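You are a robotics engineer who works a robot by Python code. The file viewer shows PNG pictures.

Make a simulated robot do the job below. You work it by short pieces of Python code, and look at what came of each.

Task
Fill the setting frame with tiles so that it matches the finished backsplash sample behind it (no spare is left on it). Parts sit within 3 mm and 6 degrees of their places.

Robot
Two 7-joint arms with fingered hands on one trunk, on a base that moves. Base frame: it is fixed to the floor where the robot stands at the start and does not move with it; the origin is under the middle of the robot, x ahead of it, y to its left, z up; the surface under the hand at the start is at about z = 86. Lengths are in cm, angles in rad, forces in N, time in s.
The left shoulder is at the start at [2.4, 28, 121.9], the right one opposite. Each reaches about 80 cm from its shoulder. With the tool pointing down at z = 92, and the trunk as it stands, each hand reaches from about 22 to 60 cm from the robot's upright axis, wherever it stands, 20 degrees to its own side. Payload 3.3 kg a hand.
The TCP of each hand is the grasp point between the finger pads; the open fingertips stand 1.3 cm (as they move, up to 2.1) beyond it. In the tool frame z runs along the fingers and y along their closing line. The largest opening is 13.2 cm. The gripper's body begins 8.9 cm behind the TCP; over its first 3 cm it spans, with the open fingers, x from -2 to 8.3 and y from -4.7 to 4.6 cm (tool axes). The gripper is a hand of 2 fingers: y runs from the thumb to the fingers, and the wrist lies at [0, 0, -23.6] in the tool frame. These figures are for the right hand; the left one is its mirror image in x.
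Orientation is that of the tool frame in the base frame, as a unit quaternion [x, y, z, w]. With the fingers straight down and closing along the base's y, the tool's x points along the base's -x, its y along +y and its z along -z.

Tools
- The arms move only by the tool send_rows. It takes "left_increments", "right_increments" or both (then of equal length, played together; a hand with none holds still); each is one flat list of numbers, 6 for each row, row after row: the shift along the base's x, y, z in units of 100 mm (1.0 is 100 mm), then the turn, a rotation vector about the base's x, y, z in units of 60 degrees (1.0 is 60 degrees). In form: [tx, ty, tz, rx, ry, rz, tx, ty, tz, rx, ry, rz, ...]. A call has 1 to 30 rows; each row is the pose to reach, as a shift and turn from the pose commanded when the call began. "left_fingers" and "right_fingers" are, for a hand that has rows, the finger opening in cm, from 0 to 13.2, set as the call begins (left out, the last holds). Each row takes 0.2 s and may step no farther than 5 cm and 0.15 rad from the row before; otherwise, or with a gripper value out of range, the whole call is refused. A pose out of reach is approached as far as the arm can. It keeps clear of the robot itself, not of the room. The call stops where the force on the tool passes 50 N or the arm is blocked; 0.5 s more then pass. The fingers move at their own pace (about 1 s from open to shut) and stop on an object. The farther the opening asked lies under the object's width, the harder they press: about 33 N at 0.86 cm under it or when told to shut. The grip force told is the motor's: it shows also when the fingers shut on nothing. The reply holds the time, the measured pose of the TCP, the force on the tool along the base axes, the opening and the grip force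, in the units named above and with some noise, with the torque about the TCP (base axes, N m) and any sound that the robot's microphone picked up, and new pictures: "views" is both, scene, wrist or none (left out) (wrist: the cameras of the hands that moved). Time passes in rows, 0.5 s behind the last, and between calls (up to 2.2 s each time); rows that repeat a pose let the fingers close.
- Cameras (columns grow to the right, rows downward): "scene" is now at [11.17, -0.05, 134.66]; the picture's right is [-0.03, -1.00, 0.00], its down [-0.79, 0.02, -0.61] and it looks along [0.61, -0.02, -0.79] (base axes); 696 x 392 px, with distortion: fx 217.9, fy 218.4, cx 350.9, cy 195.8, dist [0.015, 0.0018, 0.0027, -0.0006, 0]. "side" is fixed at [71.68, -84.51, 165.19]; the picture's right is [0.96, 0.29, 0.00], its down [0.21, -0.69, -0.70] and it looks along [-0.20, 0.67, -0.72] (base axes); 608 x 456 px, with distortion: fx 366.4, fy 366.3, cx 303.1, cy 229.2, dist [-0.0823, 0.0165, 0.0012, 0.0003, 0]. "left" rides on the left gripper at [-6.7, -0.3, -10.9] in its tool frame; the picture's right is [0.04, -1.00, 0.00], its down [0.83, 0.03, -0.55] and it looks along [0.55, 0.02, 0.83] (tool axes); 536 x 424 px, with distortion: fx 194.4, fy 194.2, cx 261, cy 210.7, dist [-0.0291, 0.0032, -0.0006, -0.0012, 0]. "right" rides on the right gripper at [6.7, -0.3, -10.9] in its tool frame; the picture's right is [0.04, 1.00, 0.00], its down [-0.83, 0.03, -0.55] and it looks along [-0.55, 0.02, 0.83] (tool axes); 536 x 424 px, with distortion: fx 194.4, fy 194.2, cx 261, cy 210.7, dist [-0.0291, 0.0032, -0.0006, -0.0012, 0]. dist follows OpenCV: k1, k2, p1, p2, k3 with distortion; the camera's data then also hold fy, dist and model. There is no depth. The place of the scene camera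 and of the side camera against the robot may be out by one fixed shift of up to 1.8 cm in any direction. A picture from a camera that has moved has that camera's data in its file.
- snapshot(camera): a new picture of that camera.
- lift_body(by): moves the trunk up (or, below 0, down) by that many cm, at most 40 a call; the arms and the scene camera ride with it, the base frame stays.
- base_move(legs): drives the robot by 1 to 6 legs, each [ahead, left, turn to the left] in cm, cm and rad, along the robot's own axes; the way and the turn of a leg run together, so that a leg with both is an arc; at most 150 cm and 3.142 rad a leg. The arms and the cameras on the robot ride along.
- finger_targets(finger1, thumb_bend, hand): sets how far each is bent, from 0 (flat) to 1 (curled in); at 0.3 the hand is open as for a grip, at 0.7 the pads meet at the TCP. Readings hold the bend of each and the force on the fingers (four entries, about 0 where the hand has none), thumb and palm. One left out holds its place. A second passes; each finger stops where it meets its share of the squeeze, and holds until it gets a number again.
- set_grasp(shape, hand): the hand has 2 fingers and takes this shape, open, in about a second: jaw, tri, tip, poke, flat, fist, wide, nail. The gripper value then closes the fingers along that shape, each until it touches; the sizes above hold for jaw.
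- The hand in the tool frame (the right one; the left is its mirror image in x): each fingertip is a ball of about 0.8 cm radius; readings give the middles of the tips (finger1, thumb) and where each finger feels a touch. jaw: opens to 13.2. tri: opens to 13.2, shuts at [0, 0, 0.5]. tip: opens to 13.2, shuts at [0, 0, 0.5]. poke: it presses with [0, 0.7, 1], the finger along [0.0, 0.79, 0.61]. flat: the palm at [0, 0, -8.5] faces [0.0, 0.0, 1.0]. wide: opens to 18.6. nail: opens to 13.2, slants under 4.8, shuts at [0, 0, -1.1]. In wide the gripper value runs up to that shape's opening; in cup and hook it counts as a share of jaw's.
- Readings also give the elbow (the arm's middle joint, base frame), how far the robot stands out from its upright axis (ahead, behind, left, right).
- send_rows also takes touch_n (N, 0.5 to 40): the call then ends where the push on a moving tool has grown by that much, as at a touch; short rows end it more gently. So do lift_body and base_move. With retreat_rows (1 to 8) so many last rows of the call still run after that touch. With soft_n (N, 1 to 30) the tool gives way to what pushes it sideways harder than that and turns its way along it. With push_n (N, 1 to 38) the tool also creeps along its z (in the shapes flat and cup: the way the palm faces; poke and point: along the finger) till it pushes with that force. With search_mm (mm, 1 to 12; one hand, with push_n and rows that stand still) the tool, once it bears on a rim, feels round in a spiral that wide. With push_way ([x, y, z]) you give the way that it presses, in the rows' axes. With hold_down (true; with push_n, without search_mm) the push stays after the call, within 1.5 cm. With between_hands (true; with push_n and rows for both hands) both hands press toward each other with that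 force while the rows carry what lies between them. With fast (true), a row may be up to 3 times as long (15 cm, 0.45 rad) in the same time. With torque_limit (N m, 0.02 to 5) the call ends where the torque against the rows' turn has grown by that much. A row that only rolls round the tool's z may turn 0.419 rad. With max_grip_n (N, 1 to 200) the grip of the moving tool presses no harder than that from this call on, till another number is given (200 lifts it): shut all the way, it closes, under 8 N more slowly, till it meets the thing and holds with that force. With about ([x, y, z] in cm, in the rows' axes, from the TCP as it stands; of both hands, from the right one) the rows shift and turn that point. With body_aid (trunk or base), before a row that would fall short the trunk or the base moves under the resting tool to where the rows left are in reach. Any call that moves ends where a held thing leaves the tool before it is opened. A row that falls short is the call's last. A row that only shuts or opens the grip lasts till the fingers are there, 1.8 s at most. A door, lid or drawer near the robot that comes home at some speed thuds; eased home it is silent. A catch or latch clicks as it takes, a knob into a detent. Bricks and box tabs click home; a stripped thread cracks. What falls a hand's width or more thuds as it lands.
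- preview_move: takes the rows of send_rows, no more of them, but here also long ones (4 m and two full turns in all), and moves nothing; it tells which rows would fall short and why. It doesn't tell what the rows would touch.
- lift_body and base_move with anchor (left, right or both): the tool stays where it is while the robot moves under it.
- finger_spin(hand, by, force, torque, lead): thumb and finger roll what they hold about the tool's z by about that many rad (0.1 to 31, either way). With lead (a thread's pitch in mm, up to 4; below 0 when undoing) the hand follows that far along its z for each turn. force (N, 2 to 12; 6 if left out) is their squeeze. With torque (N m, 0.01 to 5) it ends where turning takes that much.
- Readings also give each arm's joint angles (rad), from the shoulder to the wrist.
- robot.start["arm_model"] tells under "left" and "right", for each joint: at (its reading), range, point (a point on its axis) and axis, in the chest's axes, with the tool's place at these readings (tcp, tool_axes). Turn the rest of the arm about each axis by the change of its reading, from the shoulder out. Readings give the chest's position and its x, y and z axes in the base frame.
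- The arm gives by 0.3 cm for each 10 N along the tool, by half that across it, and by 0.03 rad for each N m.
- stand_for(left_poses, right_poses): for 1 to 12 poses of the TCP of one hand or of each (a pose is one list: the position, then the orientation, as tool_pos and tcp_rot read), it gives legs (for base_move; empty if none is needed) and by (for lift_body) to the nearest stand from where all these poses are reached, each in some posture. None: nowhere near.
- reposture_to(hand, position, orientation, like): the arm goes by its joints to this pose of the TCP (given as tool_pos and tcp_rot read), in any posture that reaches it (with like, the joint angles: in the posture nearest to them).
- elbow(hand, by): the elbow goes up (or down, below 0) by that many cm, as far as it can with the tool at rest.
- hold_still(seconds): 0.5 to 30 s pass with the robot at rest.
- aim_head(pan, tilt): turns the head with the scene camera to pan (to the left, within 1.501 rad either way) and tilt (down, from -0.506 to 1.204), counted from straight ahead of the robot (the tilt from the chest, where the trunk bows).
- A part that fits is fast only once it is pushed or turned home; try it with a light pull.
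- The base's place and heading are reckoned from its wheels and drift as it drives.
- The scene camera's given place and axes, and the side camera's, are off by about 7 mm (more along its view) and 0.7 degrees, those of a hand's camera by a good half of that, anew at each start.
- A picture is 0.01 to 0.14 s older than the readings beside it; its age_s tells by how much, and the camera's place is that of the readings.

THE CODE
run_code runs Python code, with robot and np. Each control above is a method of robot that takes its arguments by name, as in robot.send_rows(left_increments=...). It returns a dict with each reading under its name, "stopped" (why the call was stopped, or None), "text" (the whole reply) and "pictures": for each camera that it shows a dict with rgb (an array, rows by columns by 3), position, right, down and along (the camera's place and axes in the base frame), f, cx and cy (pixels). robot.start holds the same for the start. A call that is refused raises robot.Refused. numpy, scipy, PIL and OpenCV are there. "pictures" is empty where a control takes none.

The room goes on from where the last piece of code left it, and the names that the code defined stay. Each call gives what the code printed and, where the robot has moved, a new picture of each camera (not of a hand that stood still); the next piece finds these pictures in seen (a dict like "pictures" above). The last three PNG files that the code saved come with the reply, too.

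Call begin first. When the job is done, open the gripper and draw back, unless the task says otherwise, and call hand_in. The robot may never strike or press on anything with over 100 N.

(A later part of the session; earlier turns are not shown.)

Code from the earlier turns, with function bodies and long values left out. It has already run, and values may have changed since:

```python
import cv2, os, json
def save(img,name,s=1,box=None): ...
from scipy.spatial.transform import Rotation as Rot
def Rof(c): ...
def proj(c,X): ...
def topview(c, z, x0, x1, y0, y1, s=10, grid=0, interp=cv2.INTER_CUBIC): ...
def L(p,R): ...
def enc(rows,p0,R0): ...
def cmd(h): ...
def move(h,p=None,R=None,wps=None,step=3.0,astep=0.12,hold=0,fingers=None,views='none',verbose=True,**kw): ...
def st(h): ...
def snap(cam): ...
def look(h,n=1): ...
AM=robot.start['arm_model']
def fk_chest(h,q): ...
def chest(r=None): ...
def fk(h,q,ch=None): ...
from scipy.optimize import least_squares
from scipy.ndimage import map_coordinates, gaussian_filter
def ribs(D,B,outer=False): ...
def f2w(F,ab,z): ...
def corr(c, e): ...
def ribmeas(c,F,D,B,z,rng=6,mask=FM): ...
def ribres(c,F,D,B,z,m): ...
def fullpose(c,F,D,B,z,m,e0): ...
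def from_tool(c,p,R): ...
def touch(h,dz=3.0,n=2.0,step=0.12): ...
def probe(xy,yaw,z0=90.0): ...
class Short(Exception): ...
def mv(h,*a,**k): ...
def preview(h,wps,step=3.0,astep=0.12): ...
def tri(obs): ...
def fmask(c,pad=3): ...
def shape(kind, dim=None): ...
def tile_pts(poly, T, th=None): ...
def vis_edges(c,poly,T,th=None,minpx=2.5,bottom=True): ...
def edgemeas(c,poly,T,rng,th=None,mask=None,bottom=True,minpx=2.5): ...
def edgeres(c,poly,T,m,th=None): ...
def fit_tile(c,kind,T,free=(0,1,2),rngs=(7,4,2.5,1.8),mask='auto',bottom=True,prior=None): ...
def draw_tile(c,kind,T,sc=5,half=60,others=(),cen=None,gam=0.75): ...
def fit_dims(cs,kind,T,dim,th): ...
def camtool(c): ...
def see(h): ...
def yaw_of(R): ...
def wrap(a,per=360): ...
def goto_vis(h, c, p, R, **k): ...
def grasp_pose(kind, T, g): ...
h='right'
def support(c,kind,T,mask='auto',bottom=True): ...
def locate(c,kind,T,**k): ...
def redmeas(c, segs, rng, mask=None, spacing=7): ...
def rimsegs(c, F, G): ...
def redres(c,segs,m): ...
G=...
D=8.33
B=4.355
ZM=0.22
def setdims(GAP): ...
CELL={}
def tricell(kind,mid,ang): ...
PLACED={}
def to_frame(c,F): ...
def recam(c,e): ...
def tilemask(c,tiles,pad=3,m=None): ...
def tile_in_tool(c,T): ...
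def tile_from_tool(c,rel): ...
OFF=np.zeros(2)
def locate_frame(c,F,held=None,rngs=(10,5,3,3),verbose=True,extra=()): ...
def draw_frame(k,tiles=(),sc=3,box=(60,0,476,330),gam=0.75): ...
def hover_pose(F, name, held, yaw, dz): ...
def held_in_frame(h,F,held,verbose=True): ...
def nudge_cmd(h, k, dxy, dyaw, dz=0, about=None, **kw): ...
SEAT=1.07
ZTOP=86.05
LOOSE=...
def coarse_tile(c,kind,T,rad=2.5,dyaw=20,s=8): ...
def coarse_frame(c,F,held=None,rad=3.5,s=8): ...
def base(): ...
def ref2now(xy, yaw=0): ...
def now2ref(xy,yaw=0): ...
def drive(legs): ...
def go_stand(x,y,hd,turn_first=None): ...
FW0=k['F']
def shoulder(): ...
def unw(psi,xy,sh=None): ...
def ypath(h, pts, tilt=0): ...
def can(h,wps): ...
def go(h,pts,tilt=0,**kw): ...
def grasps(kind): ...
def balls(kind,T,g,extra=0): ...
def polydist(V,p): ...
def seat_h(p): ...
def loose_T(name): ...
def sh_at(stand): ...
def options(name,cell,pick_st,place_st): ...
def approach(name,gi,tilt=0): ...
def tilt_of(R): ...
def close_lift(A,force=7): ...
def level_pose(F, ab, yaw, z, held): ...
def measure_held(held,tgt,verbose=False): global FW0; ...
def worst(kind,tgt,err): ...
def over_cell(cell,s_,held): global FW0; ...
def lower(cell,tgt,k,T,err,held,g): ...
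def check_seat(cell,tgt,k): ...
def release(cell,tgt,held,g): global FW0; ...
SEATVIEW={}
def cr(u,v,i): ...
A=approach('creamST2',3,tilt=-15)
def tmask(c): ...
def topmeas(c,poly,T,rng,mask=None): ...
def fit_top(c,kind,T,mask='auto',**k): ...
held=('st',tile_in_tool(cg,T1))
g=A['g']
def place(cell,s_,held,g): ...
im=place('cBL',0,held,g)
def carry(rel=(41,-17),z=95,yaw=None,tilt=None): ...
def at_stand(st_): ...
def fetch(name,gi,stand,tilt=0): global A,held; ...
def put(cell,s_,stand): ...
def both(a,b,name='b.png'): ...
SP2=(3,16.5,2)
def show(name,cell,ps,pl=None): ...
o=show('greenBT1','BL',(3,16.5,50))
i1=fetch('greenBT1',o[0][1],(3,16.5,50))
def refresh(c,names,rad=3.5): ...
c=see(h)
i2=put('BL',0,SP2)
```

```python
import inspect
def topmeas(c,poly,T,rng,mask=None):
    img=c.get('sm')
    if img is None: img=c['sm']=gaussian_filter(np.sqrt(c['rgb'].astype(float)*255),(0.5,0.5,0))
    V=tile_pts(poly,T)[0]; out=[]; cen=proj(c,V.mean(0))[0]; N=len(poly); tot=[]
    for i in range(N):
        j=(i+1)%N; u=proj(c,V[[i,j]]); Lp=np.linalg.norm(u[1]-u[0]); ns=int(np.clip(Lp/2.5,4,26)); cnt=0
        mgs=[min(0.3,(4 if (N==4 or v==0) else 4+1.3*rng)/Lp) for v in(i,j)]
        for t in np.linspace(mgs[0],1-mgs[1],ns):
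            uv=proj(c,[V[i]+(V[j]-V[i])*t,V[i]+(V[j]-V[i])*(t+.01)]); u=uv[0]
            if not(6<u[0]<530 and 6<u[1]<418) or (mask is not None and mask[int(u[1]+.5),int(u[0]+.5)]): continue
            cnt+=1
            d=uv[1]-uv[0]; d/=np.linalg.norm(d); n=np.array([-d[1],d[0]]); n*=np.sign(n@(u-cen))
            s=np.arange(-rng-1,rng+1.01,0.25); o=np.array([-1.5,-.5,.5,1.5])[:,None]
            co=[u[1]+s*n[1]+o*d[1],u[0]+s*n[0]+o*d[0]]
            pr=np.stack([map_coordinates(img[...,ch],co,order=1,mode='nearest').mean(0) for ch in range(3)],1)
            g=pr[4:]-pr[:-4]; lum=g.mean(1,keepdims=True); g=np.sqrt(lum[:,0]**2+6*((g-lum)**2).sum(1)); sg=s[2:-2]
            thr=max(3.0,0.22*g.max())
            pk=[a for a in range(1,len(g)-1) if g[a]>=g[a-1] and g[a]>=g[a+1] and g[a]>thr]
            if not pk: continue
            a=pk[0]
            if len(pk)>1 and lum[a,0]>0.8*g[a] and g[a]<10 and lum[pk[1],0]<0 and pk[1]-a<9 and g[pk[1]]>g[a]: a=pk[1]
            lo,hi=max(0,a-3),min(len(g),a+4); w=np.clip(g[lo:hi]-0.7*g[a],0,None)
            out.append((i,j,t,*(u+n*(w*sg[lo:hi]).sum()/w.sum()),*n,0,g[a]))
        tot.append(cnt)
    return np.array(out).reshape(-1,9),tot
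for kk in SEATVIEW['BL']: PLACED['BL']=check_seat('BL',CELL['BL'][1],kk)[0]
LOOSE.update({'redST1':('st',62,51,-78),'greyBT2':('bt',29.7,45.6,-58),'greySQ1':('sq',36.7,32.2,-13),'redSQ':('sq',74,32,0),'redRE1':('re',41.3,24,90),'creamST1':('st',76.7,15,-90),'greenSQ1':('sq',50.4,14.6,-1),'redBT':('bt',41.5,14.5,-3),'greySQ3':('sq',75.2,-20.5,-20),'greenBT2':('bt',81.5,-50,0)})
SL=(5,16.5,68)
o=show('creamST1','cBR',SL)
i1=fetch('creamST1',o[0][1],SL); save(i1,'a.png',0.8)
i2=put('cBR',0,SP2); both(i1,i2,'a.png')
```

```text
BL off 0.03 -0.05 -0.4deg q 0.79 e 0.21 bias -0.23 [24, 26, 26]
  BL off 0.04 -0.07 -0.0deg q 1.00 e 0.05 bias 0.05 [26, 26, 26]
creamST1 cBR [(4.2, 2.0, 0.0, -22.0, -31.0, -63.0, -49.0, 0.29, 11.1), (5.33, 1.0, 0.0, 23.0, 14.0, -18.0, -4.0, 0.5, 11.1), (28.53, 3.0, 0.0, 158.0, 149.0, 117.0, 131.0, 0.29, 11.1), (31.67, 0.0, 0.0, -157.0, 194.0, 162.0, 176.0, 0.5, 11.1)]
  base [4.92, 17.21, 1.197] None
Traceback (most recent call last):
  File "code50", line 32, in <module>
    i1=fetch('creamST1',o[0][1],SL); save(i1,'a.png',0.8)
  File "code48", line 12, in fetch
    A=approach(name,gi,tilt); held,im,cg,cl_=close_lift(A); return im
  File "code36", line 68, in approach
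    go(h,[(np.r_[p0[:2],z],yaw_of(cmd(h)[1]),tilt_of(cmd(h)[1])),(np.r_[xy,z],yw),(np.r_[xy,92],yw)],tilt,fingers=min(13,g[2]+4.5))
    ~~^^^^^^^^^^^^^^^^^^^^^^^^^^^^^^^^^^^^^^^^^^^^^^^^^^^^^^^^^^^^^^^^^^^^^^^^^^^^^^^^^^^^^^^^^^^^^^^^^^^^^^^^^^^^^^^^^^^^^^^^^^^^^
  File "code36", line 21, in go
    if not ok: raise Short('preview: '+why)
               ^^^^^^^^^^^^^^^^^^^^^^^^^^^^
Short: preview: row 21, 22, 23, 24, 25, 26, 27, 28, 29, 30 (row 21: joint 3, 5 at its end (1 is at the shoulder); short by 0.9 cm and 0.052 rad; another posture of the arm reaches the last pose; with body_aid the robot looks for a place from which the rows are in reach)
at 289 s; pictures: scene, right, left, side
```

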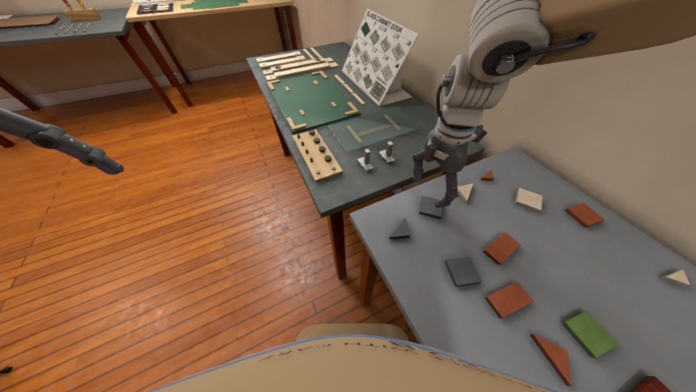

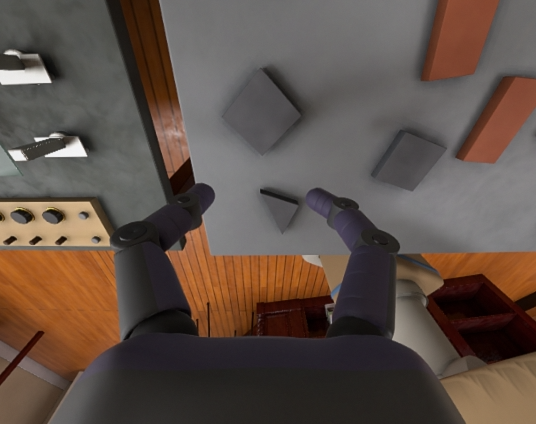

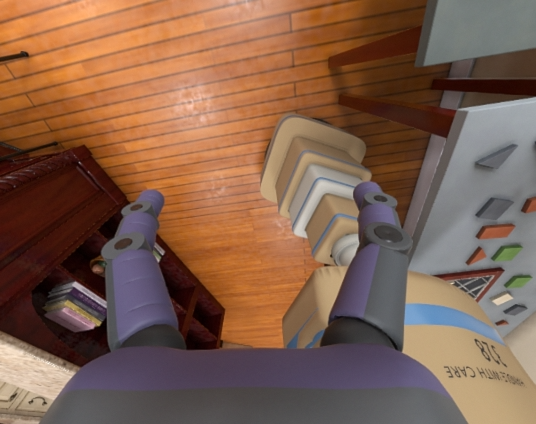

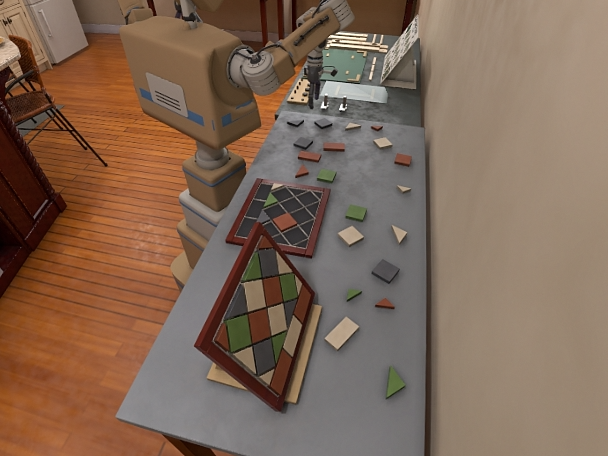

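```python
LO,HI=np.array(AM['right']['range']).T
def fk_fast(q):
    m=AM['right']; R=np.eye(3); t=np.zeros(3); pts=np.zeros((7,3)); axs=np.zeros((7,3))
    for i in range(7):
        a=AXS[i]; p=PTS[i]; pts[i]=R@p+t; axs[i]=R@a; th=q[i]-m['at'][i]; K=KS_[i]
        Ri=np.eye(3)+np.sin(th)*K+(1-np.cos(th))*(K@K); t=R@(p-Ri@p)+t; R=R@Ri
    return R@TCP0+t,R@TAX,pts,axs
AXS=np.array(AM['right']['axis'],float); AXS/=np.linalg.norm(AXS,axis=1,keepdims=True); PTS=np.array(AM['right']['point'],float); TCP0=np.array(AM['right']['tcp']); TAX=np.array(AM['right']['tool_axes']).T
KS_=[np.array([[0,-a[2],a[1]],[a[2],0,-a[0]],[-a[1],a[0],0]]) for a in AXS]
CH0=(np.array([0.8,0.15,121.8]),np.array([[0.9997,0,-0.0232],[0,1,-0.0012],[0.0232,0.0012,0.9997]]).T)
def ik(p,zdir,q0=None,mg=0.04):
    # robot frame; only the tool's z direction counts
    pc=CH0[1].T@(np.array(p)-CH0[0]); zc=CH0[1].T@zdir; q=np.array([2.0,0.5,-2.2,1.5,-1.2,0.3,1.0]) if q0 is None else q0.copy()
    lo=LO+mg; hi=HI-mg; lo[1]=-0.15; lo[3]=0.35
    for it in range(80):
        t,R,pts,axs=fk_fast(q); e=np.r_[pc-t,25*np.cross(R[:,2],zc)]
        if np.linalg.norm(e)<0.03: return q,True
        J=np.vstack([np.cross(axs,t-pts).T,25*(np.eye(3)-np.outer(R[:,2],R[:,2]))@axs.T]); fr=np.ones(7,bool)
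        for _ in range(3):
            Jf=J*fr; dq=Jf.T@np.linalg.solve(Jf@Jf.T+1.0*np.eye(6),e); bad=((q+dq<lo)&(dq<0)&(q<=lo+1e-6))|((q+dq>hi)&(dq>0)&(q>=hi-1e-6))
            if not bad.any(): break
            fr&=~bad
        q=np.clip(q+dq*min(1,0.3/np.abs(dq).max()),lo,hi)
    return q,False
print('rows: azimuth from shoulder; columns: radius 20..52; # both heights, l low only, h high only')
for az in range(60,-91,-10):
    s_=''
    for r_ in range(20,54,2):
        xy=np.array([2.5,-28.2])+r_*np.array([np.cos(np.radians(az)),np.sin(np.radians(az))])
        a=ik(np.r_[xy,86.3],np.array([0,0,-1.]))[1]; b=ik(np.r_[xy,93],np.array([0,0,-1.]))[1]
        s_+=' '+('#' if a and b else 'l' if a else 'h' if b else '.')
    print('%4d'%az,s_)
c=see(h); refresh(c,['greyBT2','greySQ2','greySQ1'],2.0)
o=show('greyBT2','TL',SL)
i1=fetch('greyBT2',o[0][1],SL); save(i1,'a.png',0.8)
```

```text
rows: azimuth from shoulder; columns: radius 20..52; # both heights, l low only, h high only
  60  . . . . . . . . . . . . . . . . .
  50  . l # # # # # h . . . . . . . . .
  40  . l # # # # # # # # # . . . . . .
  30  . l # # # # # # # # # # # # . . .
  20  . l # # # # # # # # # # # # # . .
  10  . l # # # # # # # # # # # # # # .
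   0  . l # # # # # # # # # # # # # # .
 -10  . l # # # # # # # # # # # # # # .
 -20  . l # # # # # # # # # # # # # # .
 -30  . l # # # # # # # # # # # # # # .
 -40  . l l l l l l # # # # # # # # # .
 -50  . l l l l # # # l l l # # # # # .
 -60  . l l l l # # # # # # # l l # # .
 -70  . l l l l # # # # # # # # # # # .
 -80  . l # # # # # # # # # # # # # # #
 -90  . l # # # # # # # # # # # # # # #
   greyBT2 15.6 [-0.38  0.   -0.04] [78. 76. 78.]
   greySQ2 11.3 [0. 0. 0.] [79. 77. 79.]
   greySQ1 11.6 [-0.12 -0.25  0.  ] [75. 73. 74.]
greyBT2 TL [(6.25, 3.0, 0.0, -173.0, 92.0, 72.0, 61.0, 0.5, 6.8), (6.72, 1.0, 0.0, 52.0, -42.0, -63.0, -74.0, 0.5, 5.5), (7.28, 0.0, 0.0, -128.0, 138.0, 117.0, 106.0, 0.5, 5.5), (57.75, 2.0, 0.0, 7.0, -88.0, -108.0, -119.0, 0.5, 6.8)]
  coarse 18.3 [-0.12  0.    0.    0.  ] [83. 81. 82.]
  top bt [29.11  46.074 -1.061 86.05 ] yaw -60.8 e 0.31 bias 0.32 q 0.96 [(23, 23), (23, 26), (20, 20)]
  top bt [29.046 46.154 -1.056 86.05 ] yaw -60.5 e 0.28 bias 0.34 q 0.92 [(26, 26), (21, 26), (22, 23)]
  top bt [29.178 46.2   -1.052 86.186] yaw -60.3 e 0.37 bias 0.41 q 0.91 [(26, 26), (20, 26), (24, 25)]
  top bt [29.039 46.151 -1.058 85.902] yaw -60.6 e 0.1 bias 0.01 q 0.99 [(26, 26), (25, 26), (24, 24)]
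  touch z 86.49 top-tool -0.58 err along,across [-0.01 -0.02] yaw 0.1
  top bt [29.195 46.232 -1.055 86.136] yaw -60.5 e 0.33 bias 0.34 q 0.9 [(26, 26), (15, 20), (15, 16)]
  err [ 0.02 -0.01] width 2.62 exp 3.1 force 3.1 F [0.6, -0.4, -0.6] rise -0.01 in tool [ 0.3  -0.3   0.34]
  top bt [28.989 46.177 -1.066 89.679  0.     0.001] yaw -61.1 e 0.39 bias 0.37 q 1.0 [(26, 26), (20, 20), (16, 16)]
  after lift: shift [-0.028 -0.027 -0.009] w 2.62
at 299 s; pictures: scene, right, side, a.png
```

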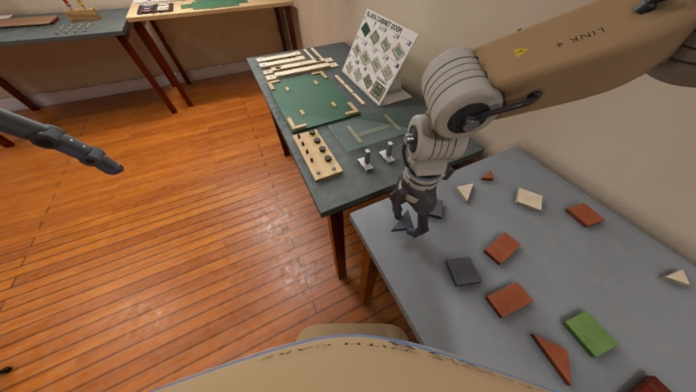

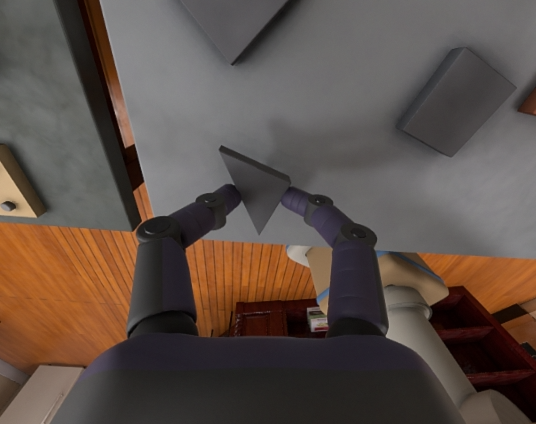

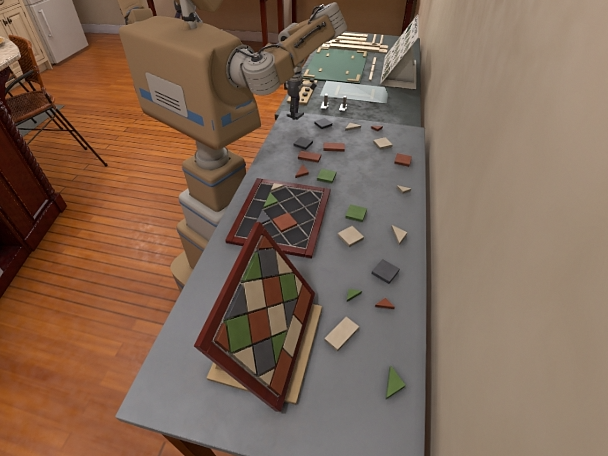

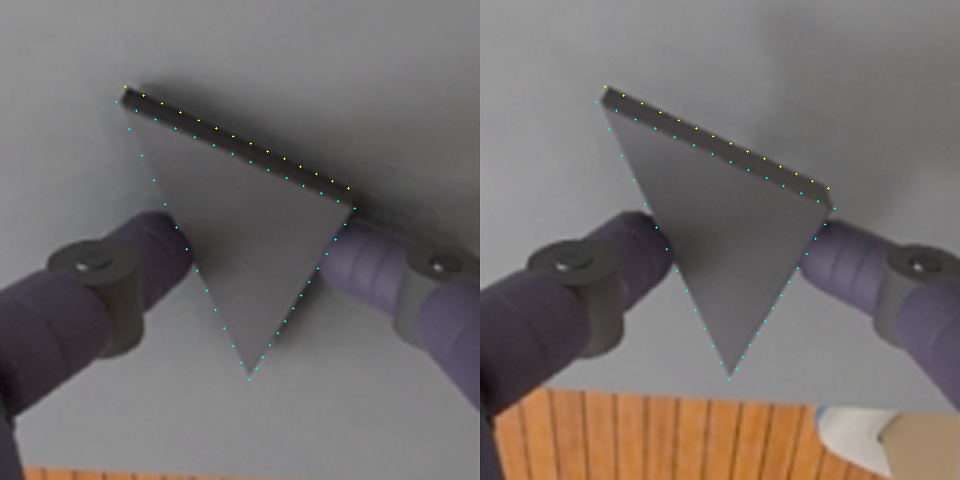

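```python
i2=put('TL',0,SP2); save(i2,'a.png',0.8)
SL2=(3,16.5,60)
o=show('creamBT1','SL',SL2); o2=show('creamBT1','SR',SL2); show('creamBT2','SL',(11,12,38)); show('creamBT2','SR',(11,12,38))
i1=fetch('creamBT1',o[0][1],SL2); i3=put('SL',0,SP2); both(i1,i3,'b.png')
```

```text
base [3.09, 16.76, 0.037] None
  frame [44.06  -7.698  0.074 86.094] err 0.13 n (47, 90) tilt [-0.05 -0.22]
  frame moved [ 0.131 -0.045  0.004  0.023] 15.5
  err 0.18 0.23 0.1deg bottom 1.01 | in-hand shift [-0.05 -0.09  0.  ] q 1.00 | frame e 0.17 n (35, 66)
  err -0.06 -0.07 0.2deg bottom 1.03 | in-hand shift [-0.05 -0.09 -0.  ] q 1.00 | frame e 0.16 n (41, 67)
  err -0.05 0.02 -0.3deg bottom 0.59 | in-hand shift [-0.06 -0.09 -0.  ] q 1.00 | frame e 0.18 n (32, 64)
  ready: worst edge 0.072 seat_h 0.5
  TL off 0.11 -0.10 0.2deg q 0.89 e 0.13 bias -0.15 [26, 26, 24]
  TL off -0.01 -0.04 0.7deg q 0.83 e 0.25 bias 0.11 [26, 26, 25]
creamBT1 SL [(6.92, 1.0, 0.0, -119.0, 178.0, 27.0, 5.0, 0.5, 4.3), (6.92, 2.0, 0.0, -164.0, 133.0, -18.0, -40.0, 0.5, 6.8), (7.08, 0.0, 0.0, 61.0, -2.0, -153.0, 185.0, 0.5, 4.3), (7.08, 3.0, 0.0, 16.0, -47.0, 162.0, 140.0, 0.5, 6.8)]
creamBT1 SR [(5.44, 0.0, 0.0, 61.0, -2.0, 27.0, 38.0, 0.5, 4.3), (6.05, 3.0, 0.0, 16.0, -47.0, -18.0, -8.0, 0.5, 6.8), (7.95, 2.0, 0.0, -164.0, 133.0, 162.0, 172.0, 0.5, 6.8), (58.95, 1.0, 0.0, -119.0, 178.0, -153.0, 218.0, 0.5, 4.3)]
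creamBT2 SL [(7.58, 0.0, 0.0, -44.0, -47.0, -153.0, 185.0, 0.5, 7.2), (9.43, 2.0, 0.0, 91.0, 89.0, -18.0, -40.0, 0.5, 7.2), (10.57, 3.0, 0.0, -89.0, -91.0, 162.0, 140.0, 0.5, 7.2), (29.42, 1.0, 0.0, 136.0, 133.0, 27.0, 5.0, 0.5, 7.2)]
creamBT2 SR [(5.94, 0.0, 0.0, -44.0, -47.0, 27.0, 38.0, 0.5, 7.2), (9.54, 3.0, 0.0, -89.0, -91.0, -18.0, -8.0, 0.5, 7.2), (10.46, 2.0, 0.0, 91.0, 89.0, 162.0, 172.0, 0.5, 7.2), (81.45, 1.0, 0.0, 136.0, 133.0, -153.0, 218.0, 0.5, 7.2)]
  base [2.88, 16.83, 1.041] None
  coarse 47.1 [ 0.62 -0.38 -0.04  0.  ] [172. 154. 132.]
  top bt [52.073 50.044  2.225 86.05 ] yaw 127.5 e 0.03 bias -0.02 q 1.0 [(19, 19), (26, 26), (23, 23)]
  top bt [51.999 50.118  2.225 86.05 ] yaw 127.5 e 0.04 bias 0.01 q 0.96 [(23, 23), (26, 26), (23, 26)]
  top bt [52.25  50.143  2.225 86.035] yaw 127.5 e 0.1 bias 0.14 q 0.96 [(24, 24), (26, 26), (23, 26)]
  top bt [52.236 50.114  2.225 85.973] yaw 127.5 e 0.05 bias 0.02 q 0.97 [(24, 24), (26, 26), (24, 26)]
  touch z 86.34 top-tool -0.36 err along,across [0.03 0.07] yaw 0.0
  top bt [52.268 50.161  2.225 85.985] yaw 127.5 e 0.1 bias 0.15 q 0.89 [(18, 18), (19, 19), (19, 26)]
  err [0.06 0.08] width 2.79 exp 3.1 force 2.8 F [0.3, -0.4, 0.0] rise -0.02 in tool [0.24 0.35 0.33]
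  top bt [51.953 50.002  2.228 89.639 -0.001 -0.001] yaw 127.6 e 0.21 bias 0.39 q 0.78 [(18, 18), (5, 19), (26, 26)]
  after lift: shift [-0.014 -0.088  0.003] w 2.79
  base [2.84, 17.26, 0.024] None
  frame [43.916 -8.171  0.064 85.921] err 0.09 n (36, 65) tilt [-0.    0.18]
  frame moved [-0.153 -0.312 -0.01  -0.062] 12.0
  err 0.03 -0.00 -0.2deg bottom 1.58 | in-hand shift [-0.07 -0.04  0.01] q 1.00 | frame e 0.16 n (40, 70)
  err 0.04 -0.03 -0.3deg bottom 0.67 | in-hand shift [-0.06 -0.05  0.01] q 1.00 | frame e 0.13 n (28, 67)
  ready: worst edge 0.047 seat_h 0.5
  SL off -0.02 0.03 -0.5deg q 0.75 e 0.26 bias -0.40 [24, 26, 26]
  SL off -0.04 0.03 -0.7deg q 0.97 e 0.10 bias -0.01 [25, 26, 26]
at 352 s; pictures: scene, right, left, side, a.png, b.png
```

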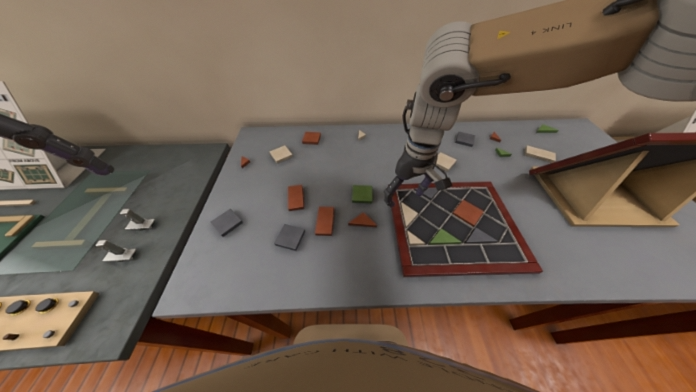

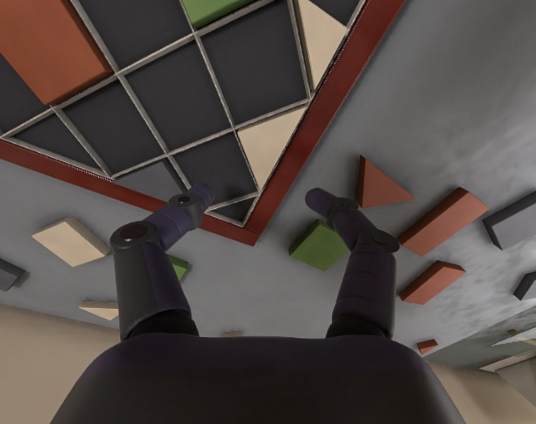

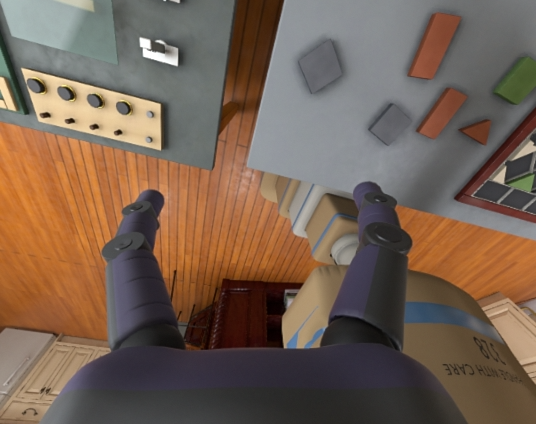

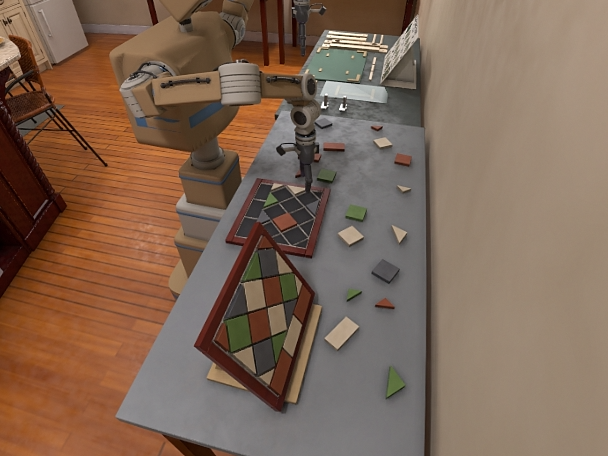

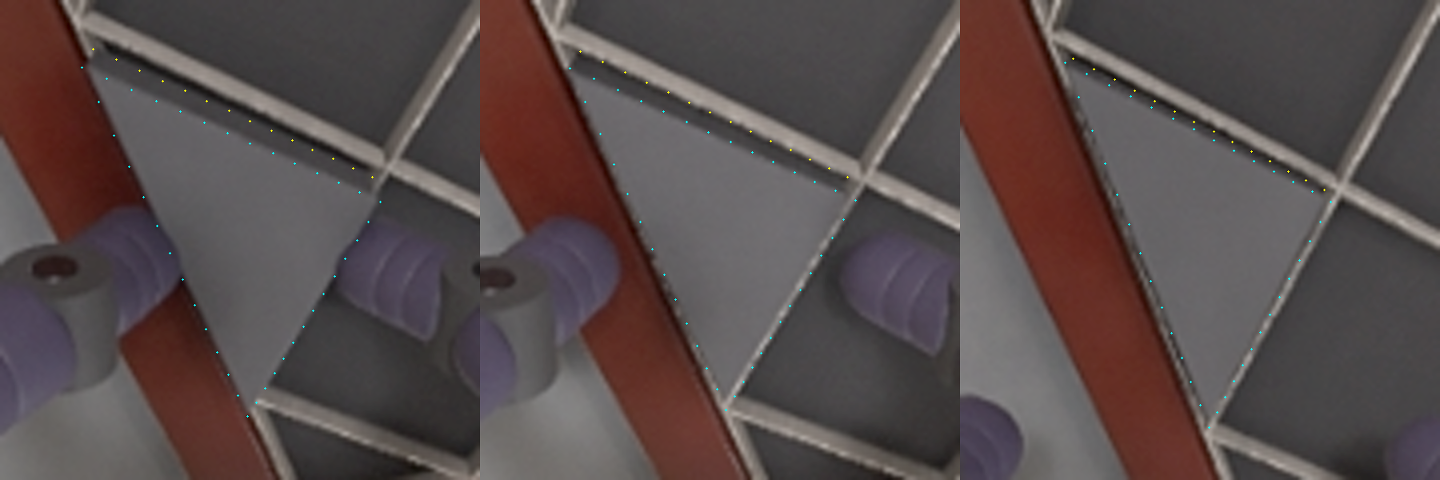

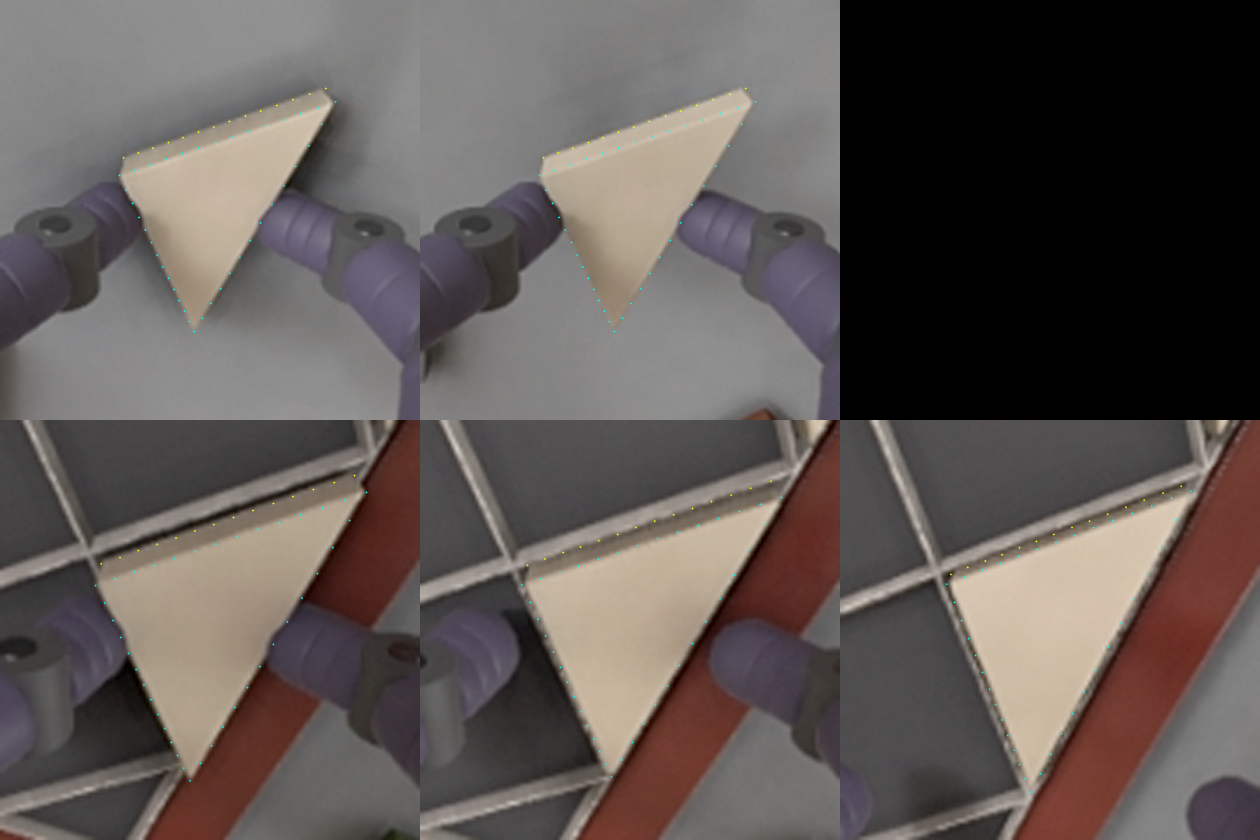

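```python
def locate_frame(c,F,held=None,rngs=(10,5,3,3),verbose=True,extra=(),skip=()):
    k0=to_frame(c,F); e=np.zeros(6); Fr=np.array([0,0,0,ZM]); Fo=np.array([OFF[0],OFF[1],0,ZM])
    base_=fmask(c,5)
    if held is not None: base_=tilemask(k0,[(held[0],tile_from_tool(k0,held[1]))],6,base_)
    for it,rng in enumerate(rngs):
        k=recam(k0,e); mask=tilemask(k,[(CELL[n][0],T) for n,T in PLACED.items()]+list(extra),5 if rng>3 else 4,base_.copy())
        m1=ribmeas(k,Fr[:3],D,B,ZM,rng+2,mask) if rng<=6 else np.zeros((0,7))
        sg=rimsegs(k,Fo,G); m2=redmeas(k,sg if rng<=6 else sg[:4],rng,mask); m3=[]
        if rng<=4:
            for n,T in PLACED.items():
                if n not in GOOD or n in skip: continue
                d=np.r_[T[:2],SEAT]-k['position']
                if np.hypot(d[0],d[1])>1.3*abs(d[2]): continue
                m,_=topmeas(k,shape(CELL[n][0]),T,2.5,base_)
                if len(m)>3: m3.append((shape(CELL[n][0]),T,m[::3]))
        for q in('sm','red'):
            if q in k: k0[q]=k[q]
        def fun(e):
            kk=corr(k0,e); rv=Rot.from_matrix(Rof(kk).T@Rof(k0)).as_rotvec()
            return np.r_[ribres(kk,Fr[:3],D,B,ZM,m1) if len(m1) else [],0.8*redres(kk,sg,m2),np.concatenate([0.7*edgeres(kk,*x) for x in m3]+[[]]),rv[:2]*200,rv[2]*10,(kk['position']-k0['position'])*[0.3,0.3,3]]
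        s=least_squares(fun,e,loss='soft_l1',f_scale=max(0.4,rng/6)); e=s.x
    k=recam(k0,e); n3=sum(len(x[2]) for x in m3); n=len(m1)+len(m2)+n3; err=np.median(np.abs(s.fun[:n]))
    yaw=np.radians(wrap(yaw_of(c['tR'])-yaw_of(k['tR']))); o=c['tp']-Rot.from_euler('z',yaw).apply(k['tp'])
    k['F']=np.array([o[0],o[1],yaw,o[2]]); k['err']=err; k['n']=(len(m1),len(m2),n3)
    if verbose: print('  frame',k['F'].round(3),'err',round(err,2),'n',k['n'],'tilt',np.degrees(Rot.from_matrix(Rof(k).T@Rof(k0)).as_rotvec()[:2]).round(2))
    return k
GOOD=set()
def survey(views):
    global FW0
    ks=[]
    for p,yw in views:
        pw=f2w(FW0,p[:2],FW0[3]+p[2]); p0,R0=cmd(h)
        go(h,[(np.r_[p0[:2],max(p0[2],91)],yaw_of(R0),tilt_of(R0)),(pw,yw+np.degrees(FW0[2]))],0,fingers=13,hold=3)
        c=see(h); sc_,F=coarse_frame(c,FW0,rad=1.5); g0=set(GOOD); GOOD.clear(); k=locate_frame(c,F); GOOD.update(g0); FW0=k['F']; ks.append(k)
    return ks
def measure_all(ks,update=True):
    for n in PLACED:
        kind,tg,col=CELL[n]; poly=shape(kind); T=PLACED[n].copy(); T[3]=SEAT
        use=[k for k in ks if np.hypot(*(T[:2]-k['position'][:2]))<1.0*(k['position'][2]-SEAT)]
        if not use: print('  ',n,'not seen'); continue
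        for rng in(3,2.2):
            ms=[topmeas(k,poly,T,rng,fmask(k)) for k in use]
            f=lambda x:np.concatenate([edgeres(k,poly,np.r_[x,SEAT],m[0]) for k,m in zip(use,ms)]+[(x-T[:3])*0.3])
            s=least_squares(f,T[:3],loss='cauchy',f_scale=0.5); T[:3]=s.x
        tot=np.sum([m[1] for m in ms],0); res=s.fun[:-3]
        if tot.min()<5: print('  ',n,'partly hidden',tot); continue
        f=lambda x:np.concatenate([edgeres(k,poly,x,m[0]) for k,m in zip(use,ms)]+[(x-np.r_[T,0,0])*[.3,.3,.3,.3,3,3]])
        s6=least_squares(f,np.r_[T,0,0],loss='cauchy',f_scale=0.5).x
        per={'sq':90,'re':180}.get(kind,360); q=(np.abs(res)<0.9).sum()/tot.sum()
        print('   %-4s off %5.2f %5.2f (%.1f mm) %5.1f deg  q %.2f e %.2f views %d | top %.2f tilt %s'%(n,*(T[:2]-tg[:2]),10*np.hypot(*(T[:2]-tg[:2])),wrap(np.degrees(T[2]-tg[2]),per),q,np.median(np.abs(res)),len(use),s6[3],np.degrees(s6[4:]).round(1)))
        if update and q>0.75: PLACED[n]=T; GOOD.add(n)
ks=survey([((1,0,11),0),((-2,2,11),90),((-4,0,11),180)]); measure_all(ks)
save(np.hstack([topview(k,SEAT,-16,12,-16,16,16) for k in ks]),'a.png')
SL3=(5,18,80)
o=show('redST1','cTL',SL3); o2=show('redST1','cTR',SL3); show('redST2','cTL',(11,-8,35)); show('redST2','cTR',(11,-8,35))
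```

```text
frame [43.729 -8.235  0.065 85.934] err 0.12 n (66, 95, 0) tilt [0.02 0.02]
  frame [43.685 -8.036  0.063 86.029] err 0.1 n (56, 106, 0) tilt [ 0.09 -0.06]
  frame [43.736 -7.988  0.064 86.095] err 0.12 n (68, 103, 0) tilt [ 0.35 -0.01]
   R2   off  0.04  0.04 (0.6 mm)  -0.1 deg  q 0.93 e 0.31 views 3 | top 1.26 tilt [-0.3 -0.2]
   BR   off  0.02 -0.05 (0.5 mm)  -0.2 deg  q 0.88 e 0.24 views 3 | top 1.23 tilt [ 0.6 -4.7]
   cBL  off -0.02  0.03 (0.4 mm)  -0.2 deg  q 1.00 e 0.09 views 3 | top 1.09 tilt [-1.7  1. ]
   BL   off  0.03 -0.05 (0.6 mm)   0.0 deg  q 0.95 e 0.17 views 3 | top 1.05 tilt [-1.2 -0.7]
   TL   off  0.08 -0.07 (1.0 mm)   0.6 deg  q 0.99 e 0.09 views 3 | top 1.03 tilt [-1.  -1.3]
   SL   off -0.02  0.03 (0.4 mm)  -0.5 deg  q 1.00 e 0.08 views 3 | top 1.12 tilt [-0.   0.3]
redST1 cTL [(6.76, 1.0, 0.0, 34.0, -16.0, 161.0, 142.0, 0.5, 3.8), (6.77, 2.0, 0.0, -11.0, -62.0, 116.0, 98.0, 0.5, 4.8), (7.23, 3.0, 0.0, 169.0, 118.0, -64.0, -82.0, 0.5, 4.8), (7.24, 0.0, 0.0, -146.0, 164.0, -19.0, -38.0, 0.5, 3.8)]
redST1 cTR [(6.07, 1.0, 0.0, 34.0, -16.0, 71.0, 80.0, 0.5, 3.8), (6.08, 2.0, 0.0, -11.0, -62.0, 26.0, 36.0, 0.5, 4.8), (57.93, 0.0, 0.0, -146.0, 164.0, -109.0, -100.0, 0.5, 3.8), (58.27, 3.0, 0.0, 169.0, 118.0, -154.0, 216.0, 0.5, 4.8)]
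redST2 cTL [(5.92, 0.0, 0.0, 42.0, 45.0, -19.0, -38.0, 0.5, 3.3), (6.37, 3.0, 0.0, -3.0, -1.0, -64.0, -82.0, 0.5, 3.8), (30.63, 2.0, 0.0, 177.0, 179.0, 116.0, 98.0, 0.5, 3.8), (81.63, 1.0, 0.0, -138.0, 225.0, 161.0, 142.0, 0.5, 3.3)]
redST2 cTR [(29.95, 2.0, 0.0, 177.0, 179.0, 26.0, 36.0, 0.5, 3.8), (56.6, 0.0, 0.0, 42.0, 45.0, -109.0, -100.0, 0.5, 3.3), (57.41, 3.0, 0.0, -3.0, -1.0, -154.0, 216.0, 0.5, 3.8), (80.94, 1.0, 0.0, -138.0, 225.0, 71.0, 80.0, 0.5, 3.3)]
at 361 s; pictures: scene, right, side, a.png
```

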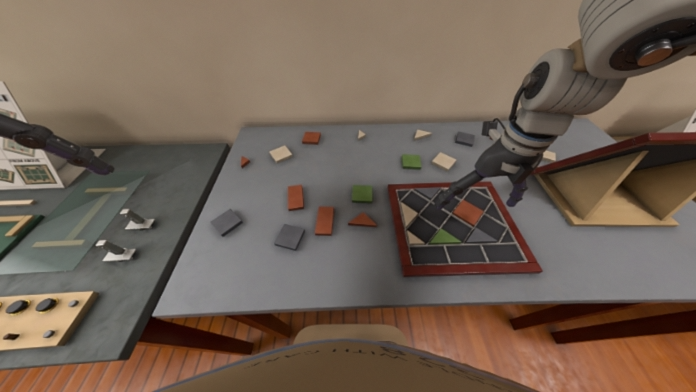

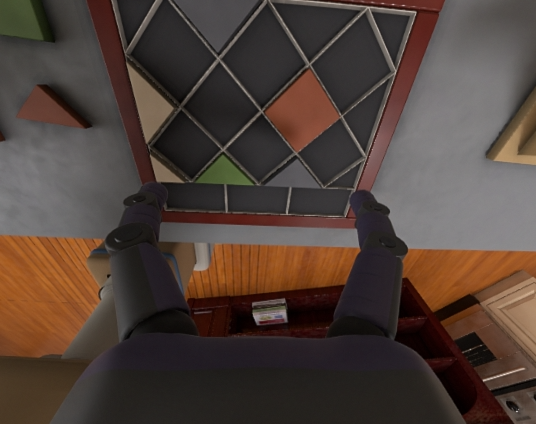

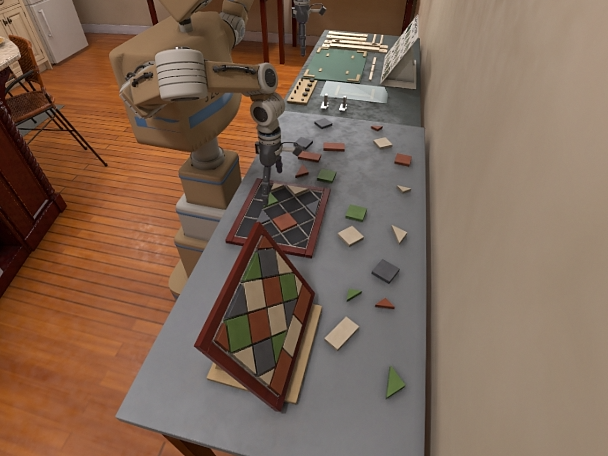

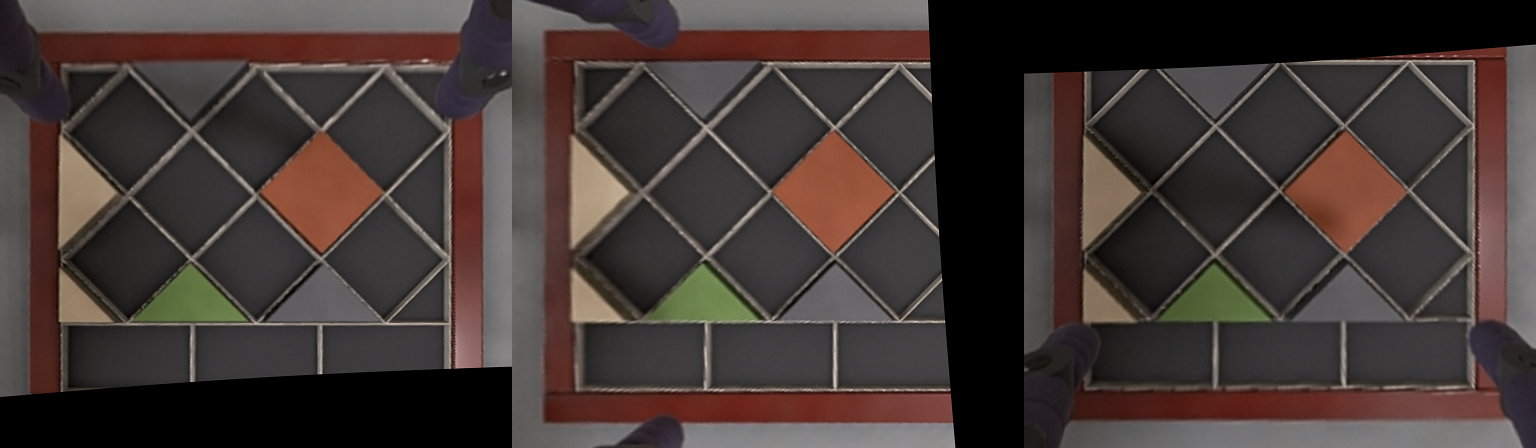

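```python
i1=fetch('redST1',1,SL3); save(i1,'a.png',0.8); i2=put('cTR',0,SP2); both(i1,i2,'a.png')
```

```text
base [4.77, 18.37, 1.421] None
Traceback (most recent call last):
  File "code54", line 2, in <module>
    i1=fetch('redST1',1,SL3); save(i1,'a.png',0.8); i2=put('cTR',0,SP2); both(i1,i2,'a.png')
  File "code48", line 12, in fetch
    A=approach(name,gi,tilt); held,im,cg,cl_=close_lift(A); return im
  File "code36", line 68, in approach
    go(h,[(np.r_[p0[:2],z],yaw_of(cmd(h)[1]),tilt_of(cmd(h)[1])),(np.r_[xy,z],yw),(np.r_[xy,92],yw)],tilt,fingers=min(13,g[2]+4.5))
    ~~^^^^^^^^^^^^^^^^^^^^^^^^^^^^^^^^^^^^^^^^^^^^^^^^^^^^^^^^^^^^^^^^^^^^^^^^^^^^^^^^^^^^^^^^^^^^^^^^^^^^^^^^^^^^^^^^^^^^^^^^^^^^^
  File "code36", line 21, in go
    if not ok: raise Short('preview: '+why)
               ^^^^^^^^^^^^^^^^^^^^^^^^^^^^
Short: preview: row 22, 23, 24, 25, 26, 27, 28, 29, 30 (row 22: joint 3, 7 at its end (1 is at the shoulder); short by 0.5 cm and 2.775 rad; another posture of the arm reaches the last pose; with body_aid the robot looks for a place from which the rows are in reach)
at 368 s; pictures: scene, right, left, side
```

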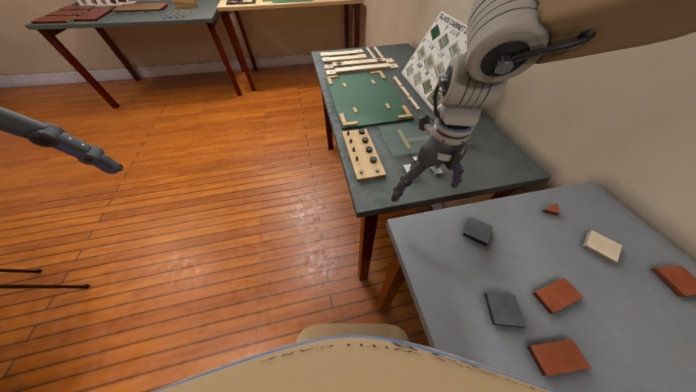

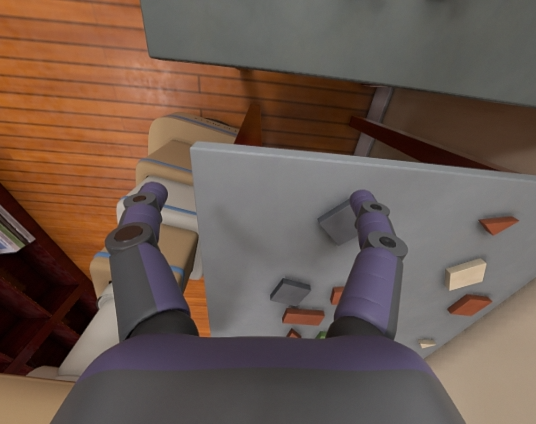

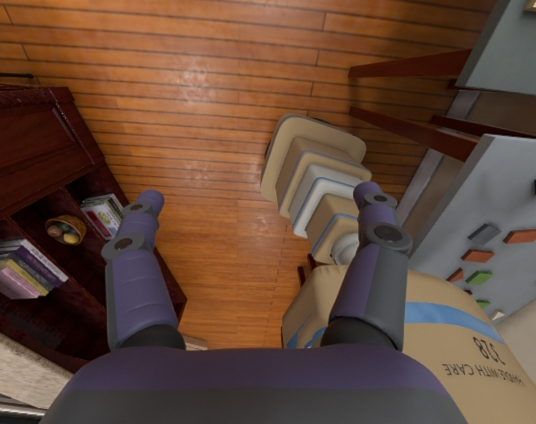

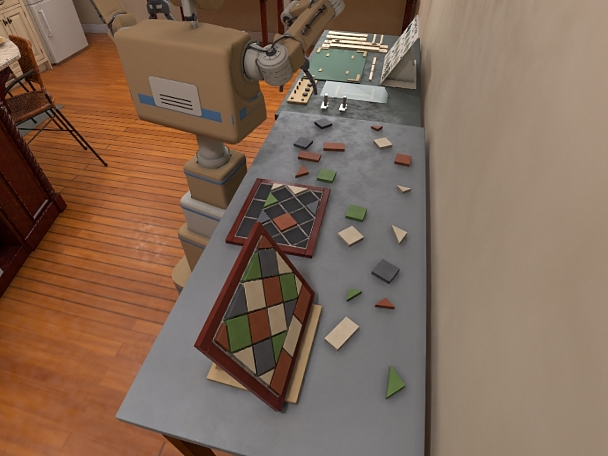

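```python
def enc(rows,p0,R0):
    out=[]; prev=np.zeros(3)
    for p,R in rows:
        rv=(R*R0.inv()).as_rotvec(); n=np.linalg.norm(rv)
        if n>1e-6:
            alt=rv*(1-2*np.pi/n)
            if np.linalg.norm(alt-prev)<np.linalg.norm(rv-prev): rv=alt
        prev=rv; out+=list((p-p0)/10)+list(rv/(np.pi/3))
    return [float(v) for v in out]
i1=fetch('redST1',1,SL3); save(i1,'a.png',0.8); i2=put('cTR',0,SP2); both(i1,i2,'a.png')
```

```text
coarse 54.8 [0.25 0.62 0.04 0.  ] [115.  66.  48.]
  top st [62.384 51.851 -1.285 86.05 ] yaw -73.6 e 0.07 bias 0.09 q 1.0 [(13, 13), (19, 19), (15, 15)]
  top st [62.352 52.013 -1.283 86.05 ] yaw -73.5 e 0.25 bias 0.25 q 1.0 [(15, 15), (23, 23), (18, 18)]
  top st [62.327 52.062 -1.29  86.141] yaw -73.9 e 0.21 bias 0.2 q 1.0 [(16, 16), (25, 25), (21, 21)]
  top st [62.39  52.125 -1.289 85.974] yaw -73.9 e 0.08 bias 0.0 q 1.0 [(16, 16), (25, 25), (20, 20)]
  touch z 86.44 top-tool -0.47 err along,across [0.04 0.07] yaw -0.3
  top st [62.353 52.    -1.288 86.091] yaw -73.8 e 0.09 bias 0.08 q 1.0 [(10, 10), (16, 16), (21, 21)]
  err [0.07 0.07] width 1.8 exp 2.04 force 3.1 F [-0.3, 0.6, 0.0] rise 0.0 in tool [0.26 0.19 0.35]
  top st [62.396 51.929 -1.289 89.572  0.    -0.   ] yaw -73.8 e 0.46 bias 0.44 q 0.9 [(11, 11), (16, 16), (16, 21)]
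  after lift: shift [-0.006  0.014  0.001] w 1.8
  base [3.07, 16.66, -0.006] None
  frame [43.771 -8.202  0.065 85.976] err 0.25 n (40, 135, 34) tilt [-0.05 -0.18]
  frame moved [ 0.035 -0.215  0.001 -0.119] 30.6
  err 0.08 -0.14 0.0deg bottom 0.93 | in-hand shift [-0.02 -0.08  0.  ] q 1.00 | frame e 0.46 n (42, 117, 14)
  err -0.02 0.02 -0.1deg bottom 0.95 | in-hand shift [-0.04 -0.08  0.01] q 1.00 | frame e 0.45 n (43, 116, 14)
  err -0.02 0.13 0.0deg bottom 0.76 | in-hand shift [-0.03 -0.08  0.  ] q 1.00 | frame e 0.48 n (41, 109, 13)
  err -0.03 0.07 0.0deg bottom 0.55 | in-hand shift [-0.02 -0.08  0.  ] q 1.00 | frame e 0.43 n (42, 108, 14)
  ready: worst edge 0.068 seat_h 0.5
  cTR off -0.03 -0.06 -0.2deg q 0.98 e 0.10 bias 0.01 [16, 25, 20]
  cTR off -0.04 -0.03 -0.4deg q 1.00 e 0.30 bias 0.30 [17, 26, 19]
at 408 s; pictures: scene, right, left, side, a.png
```

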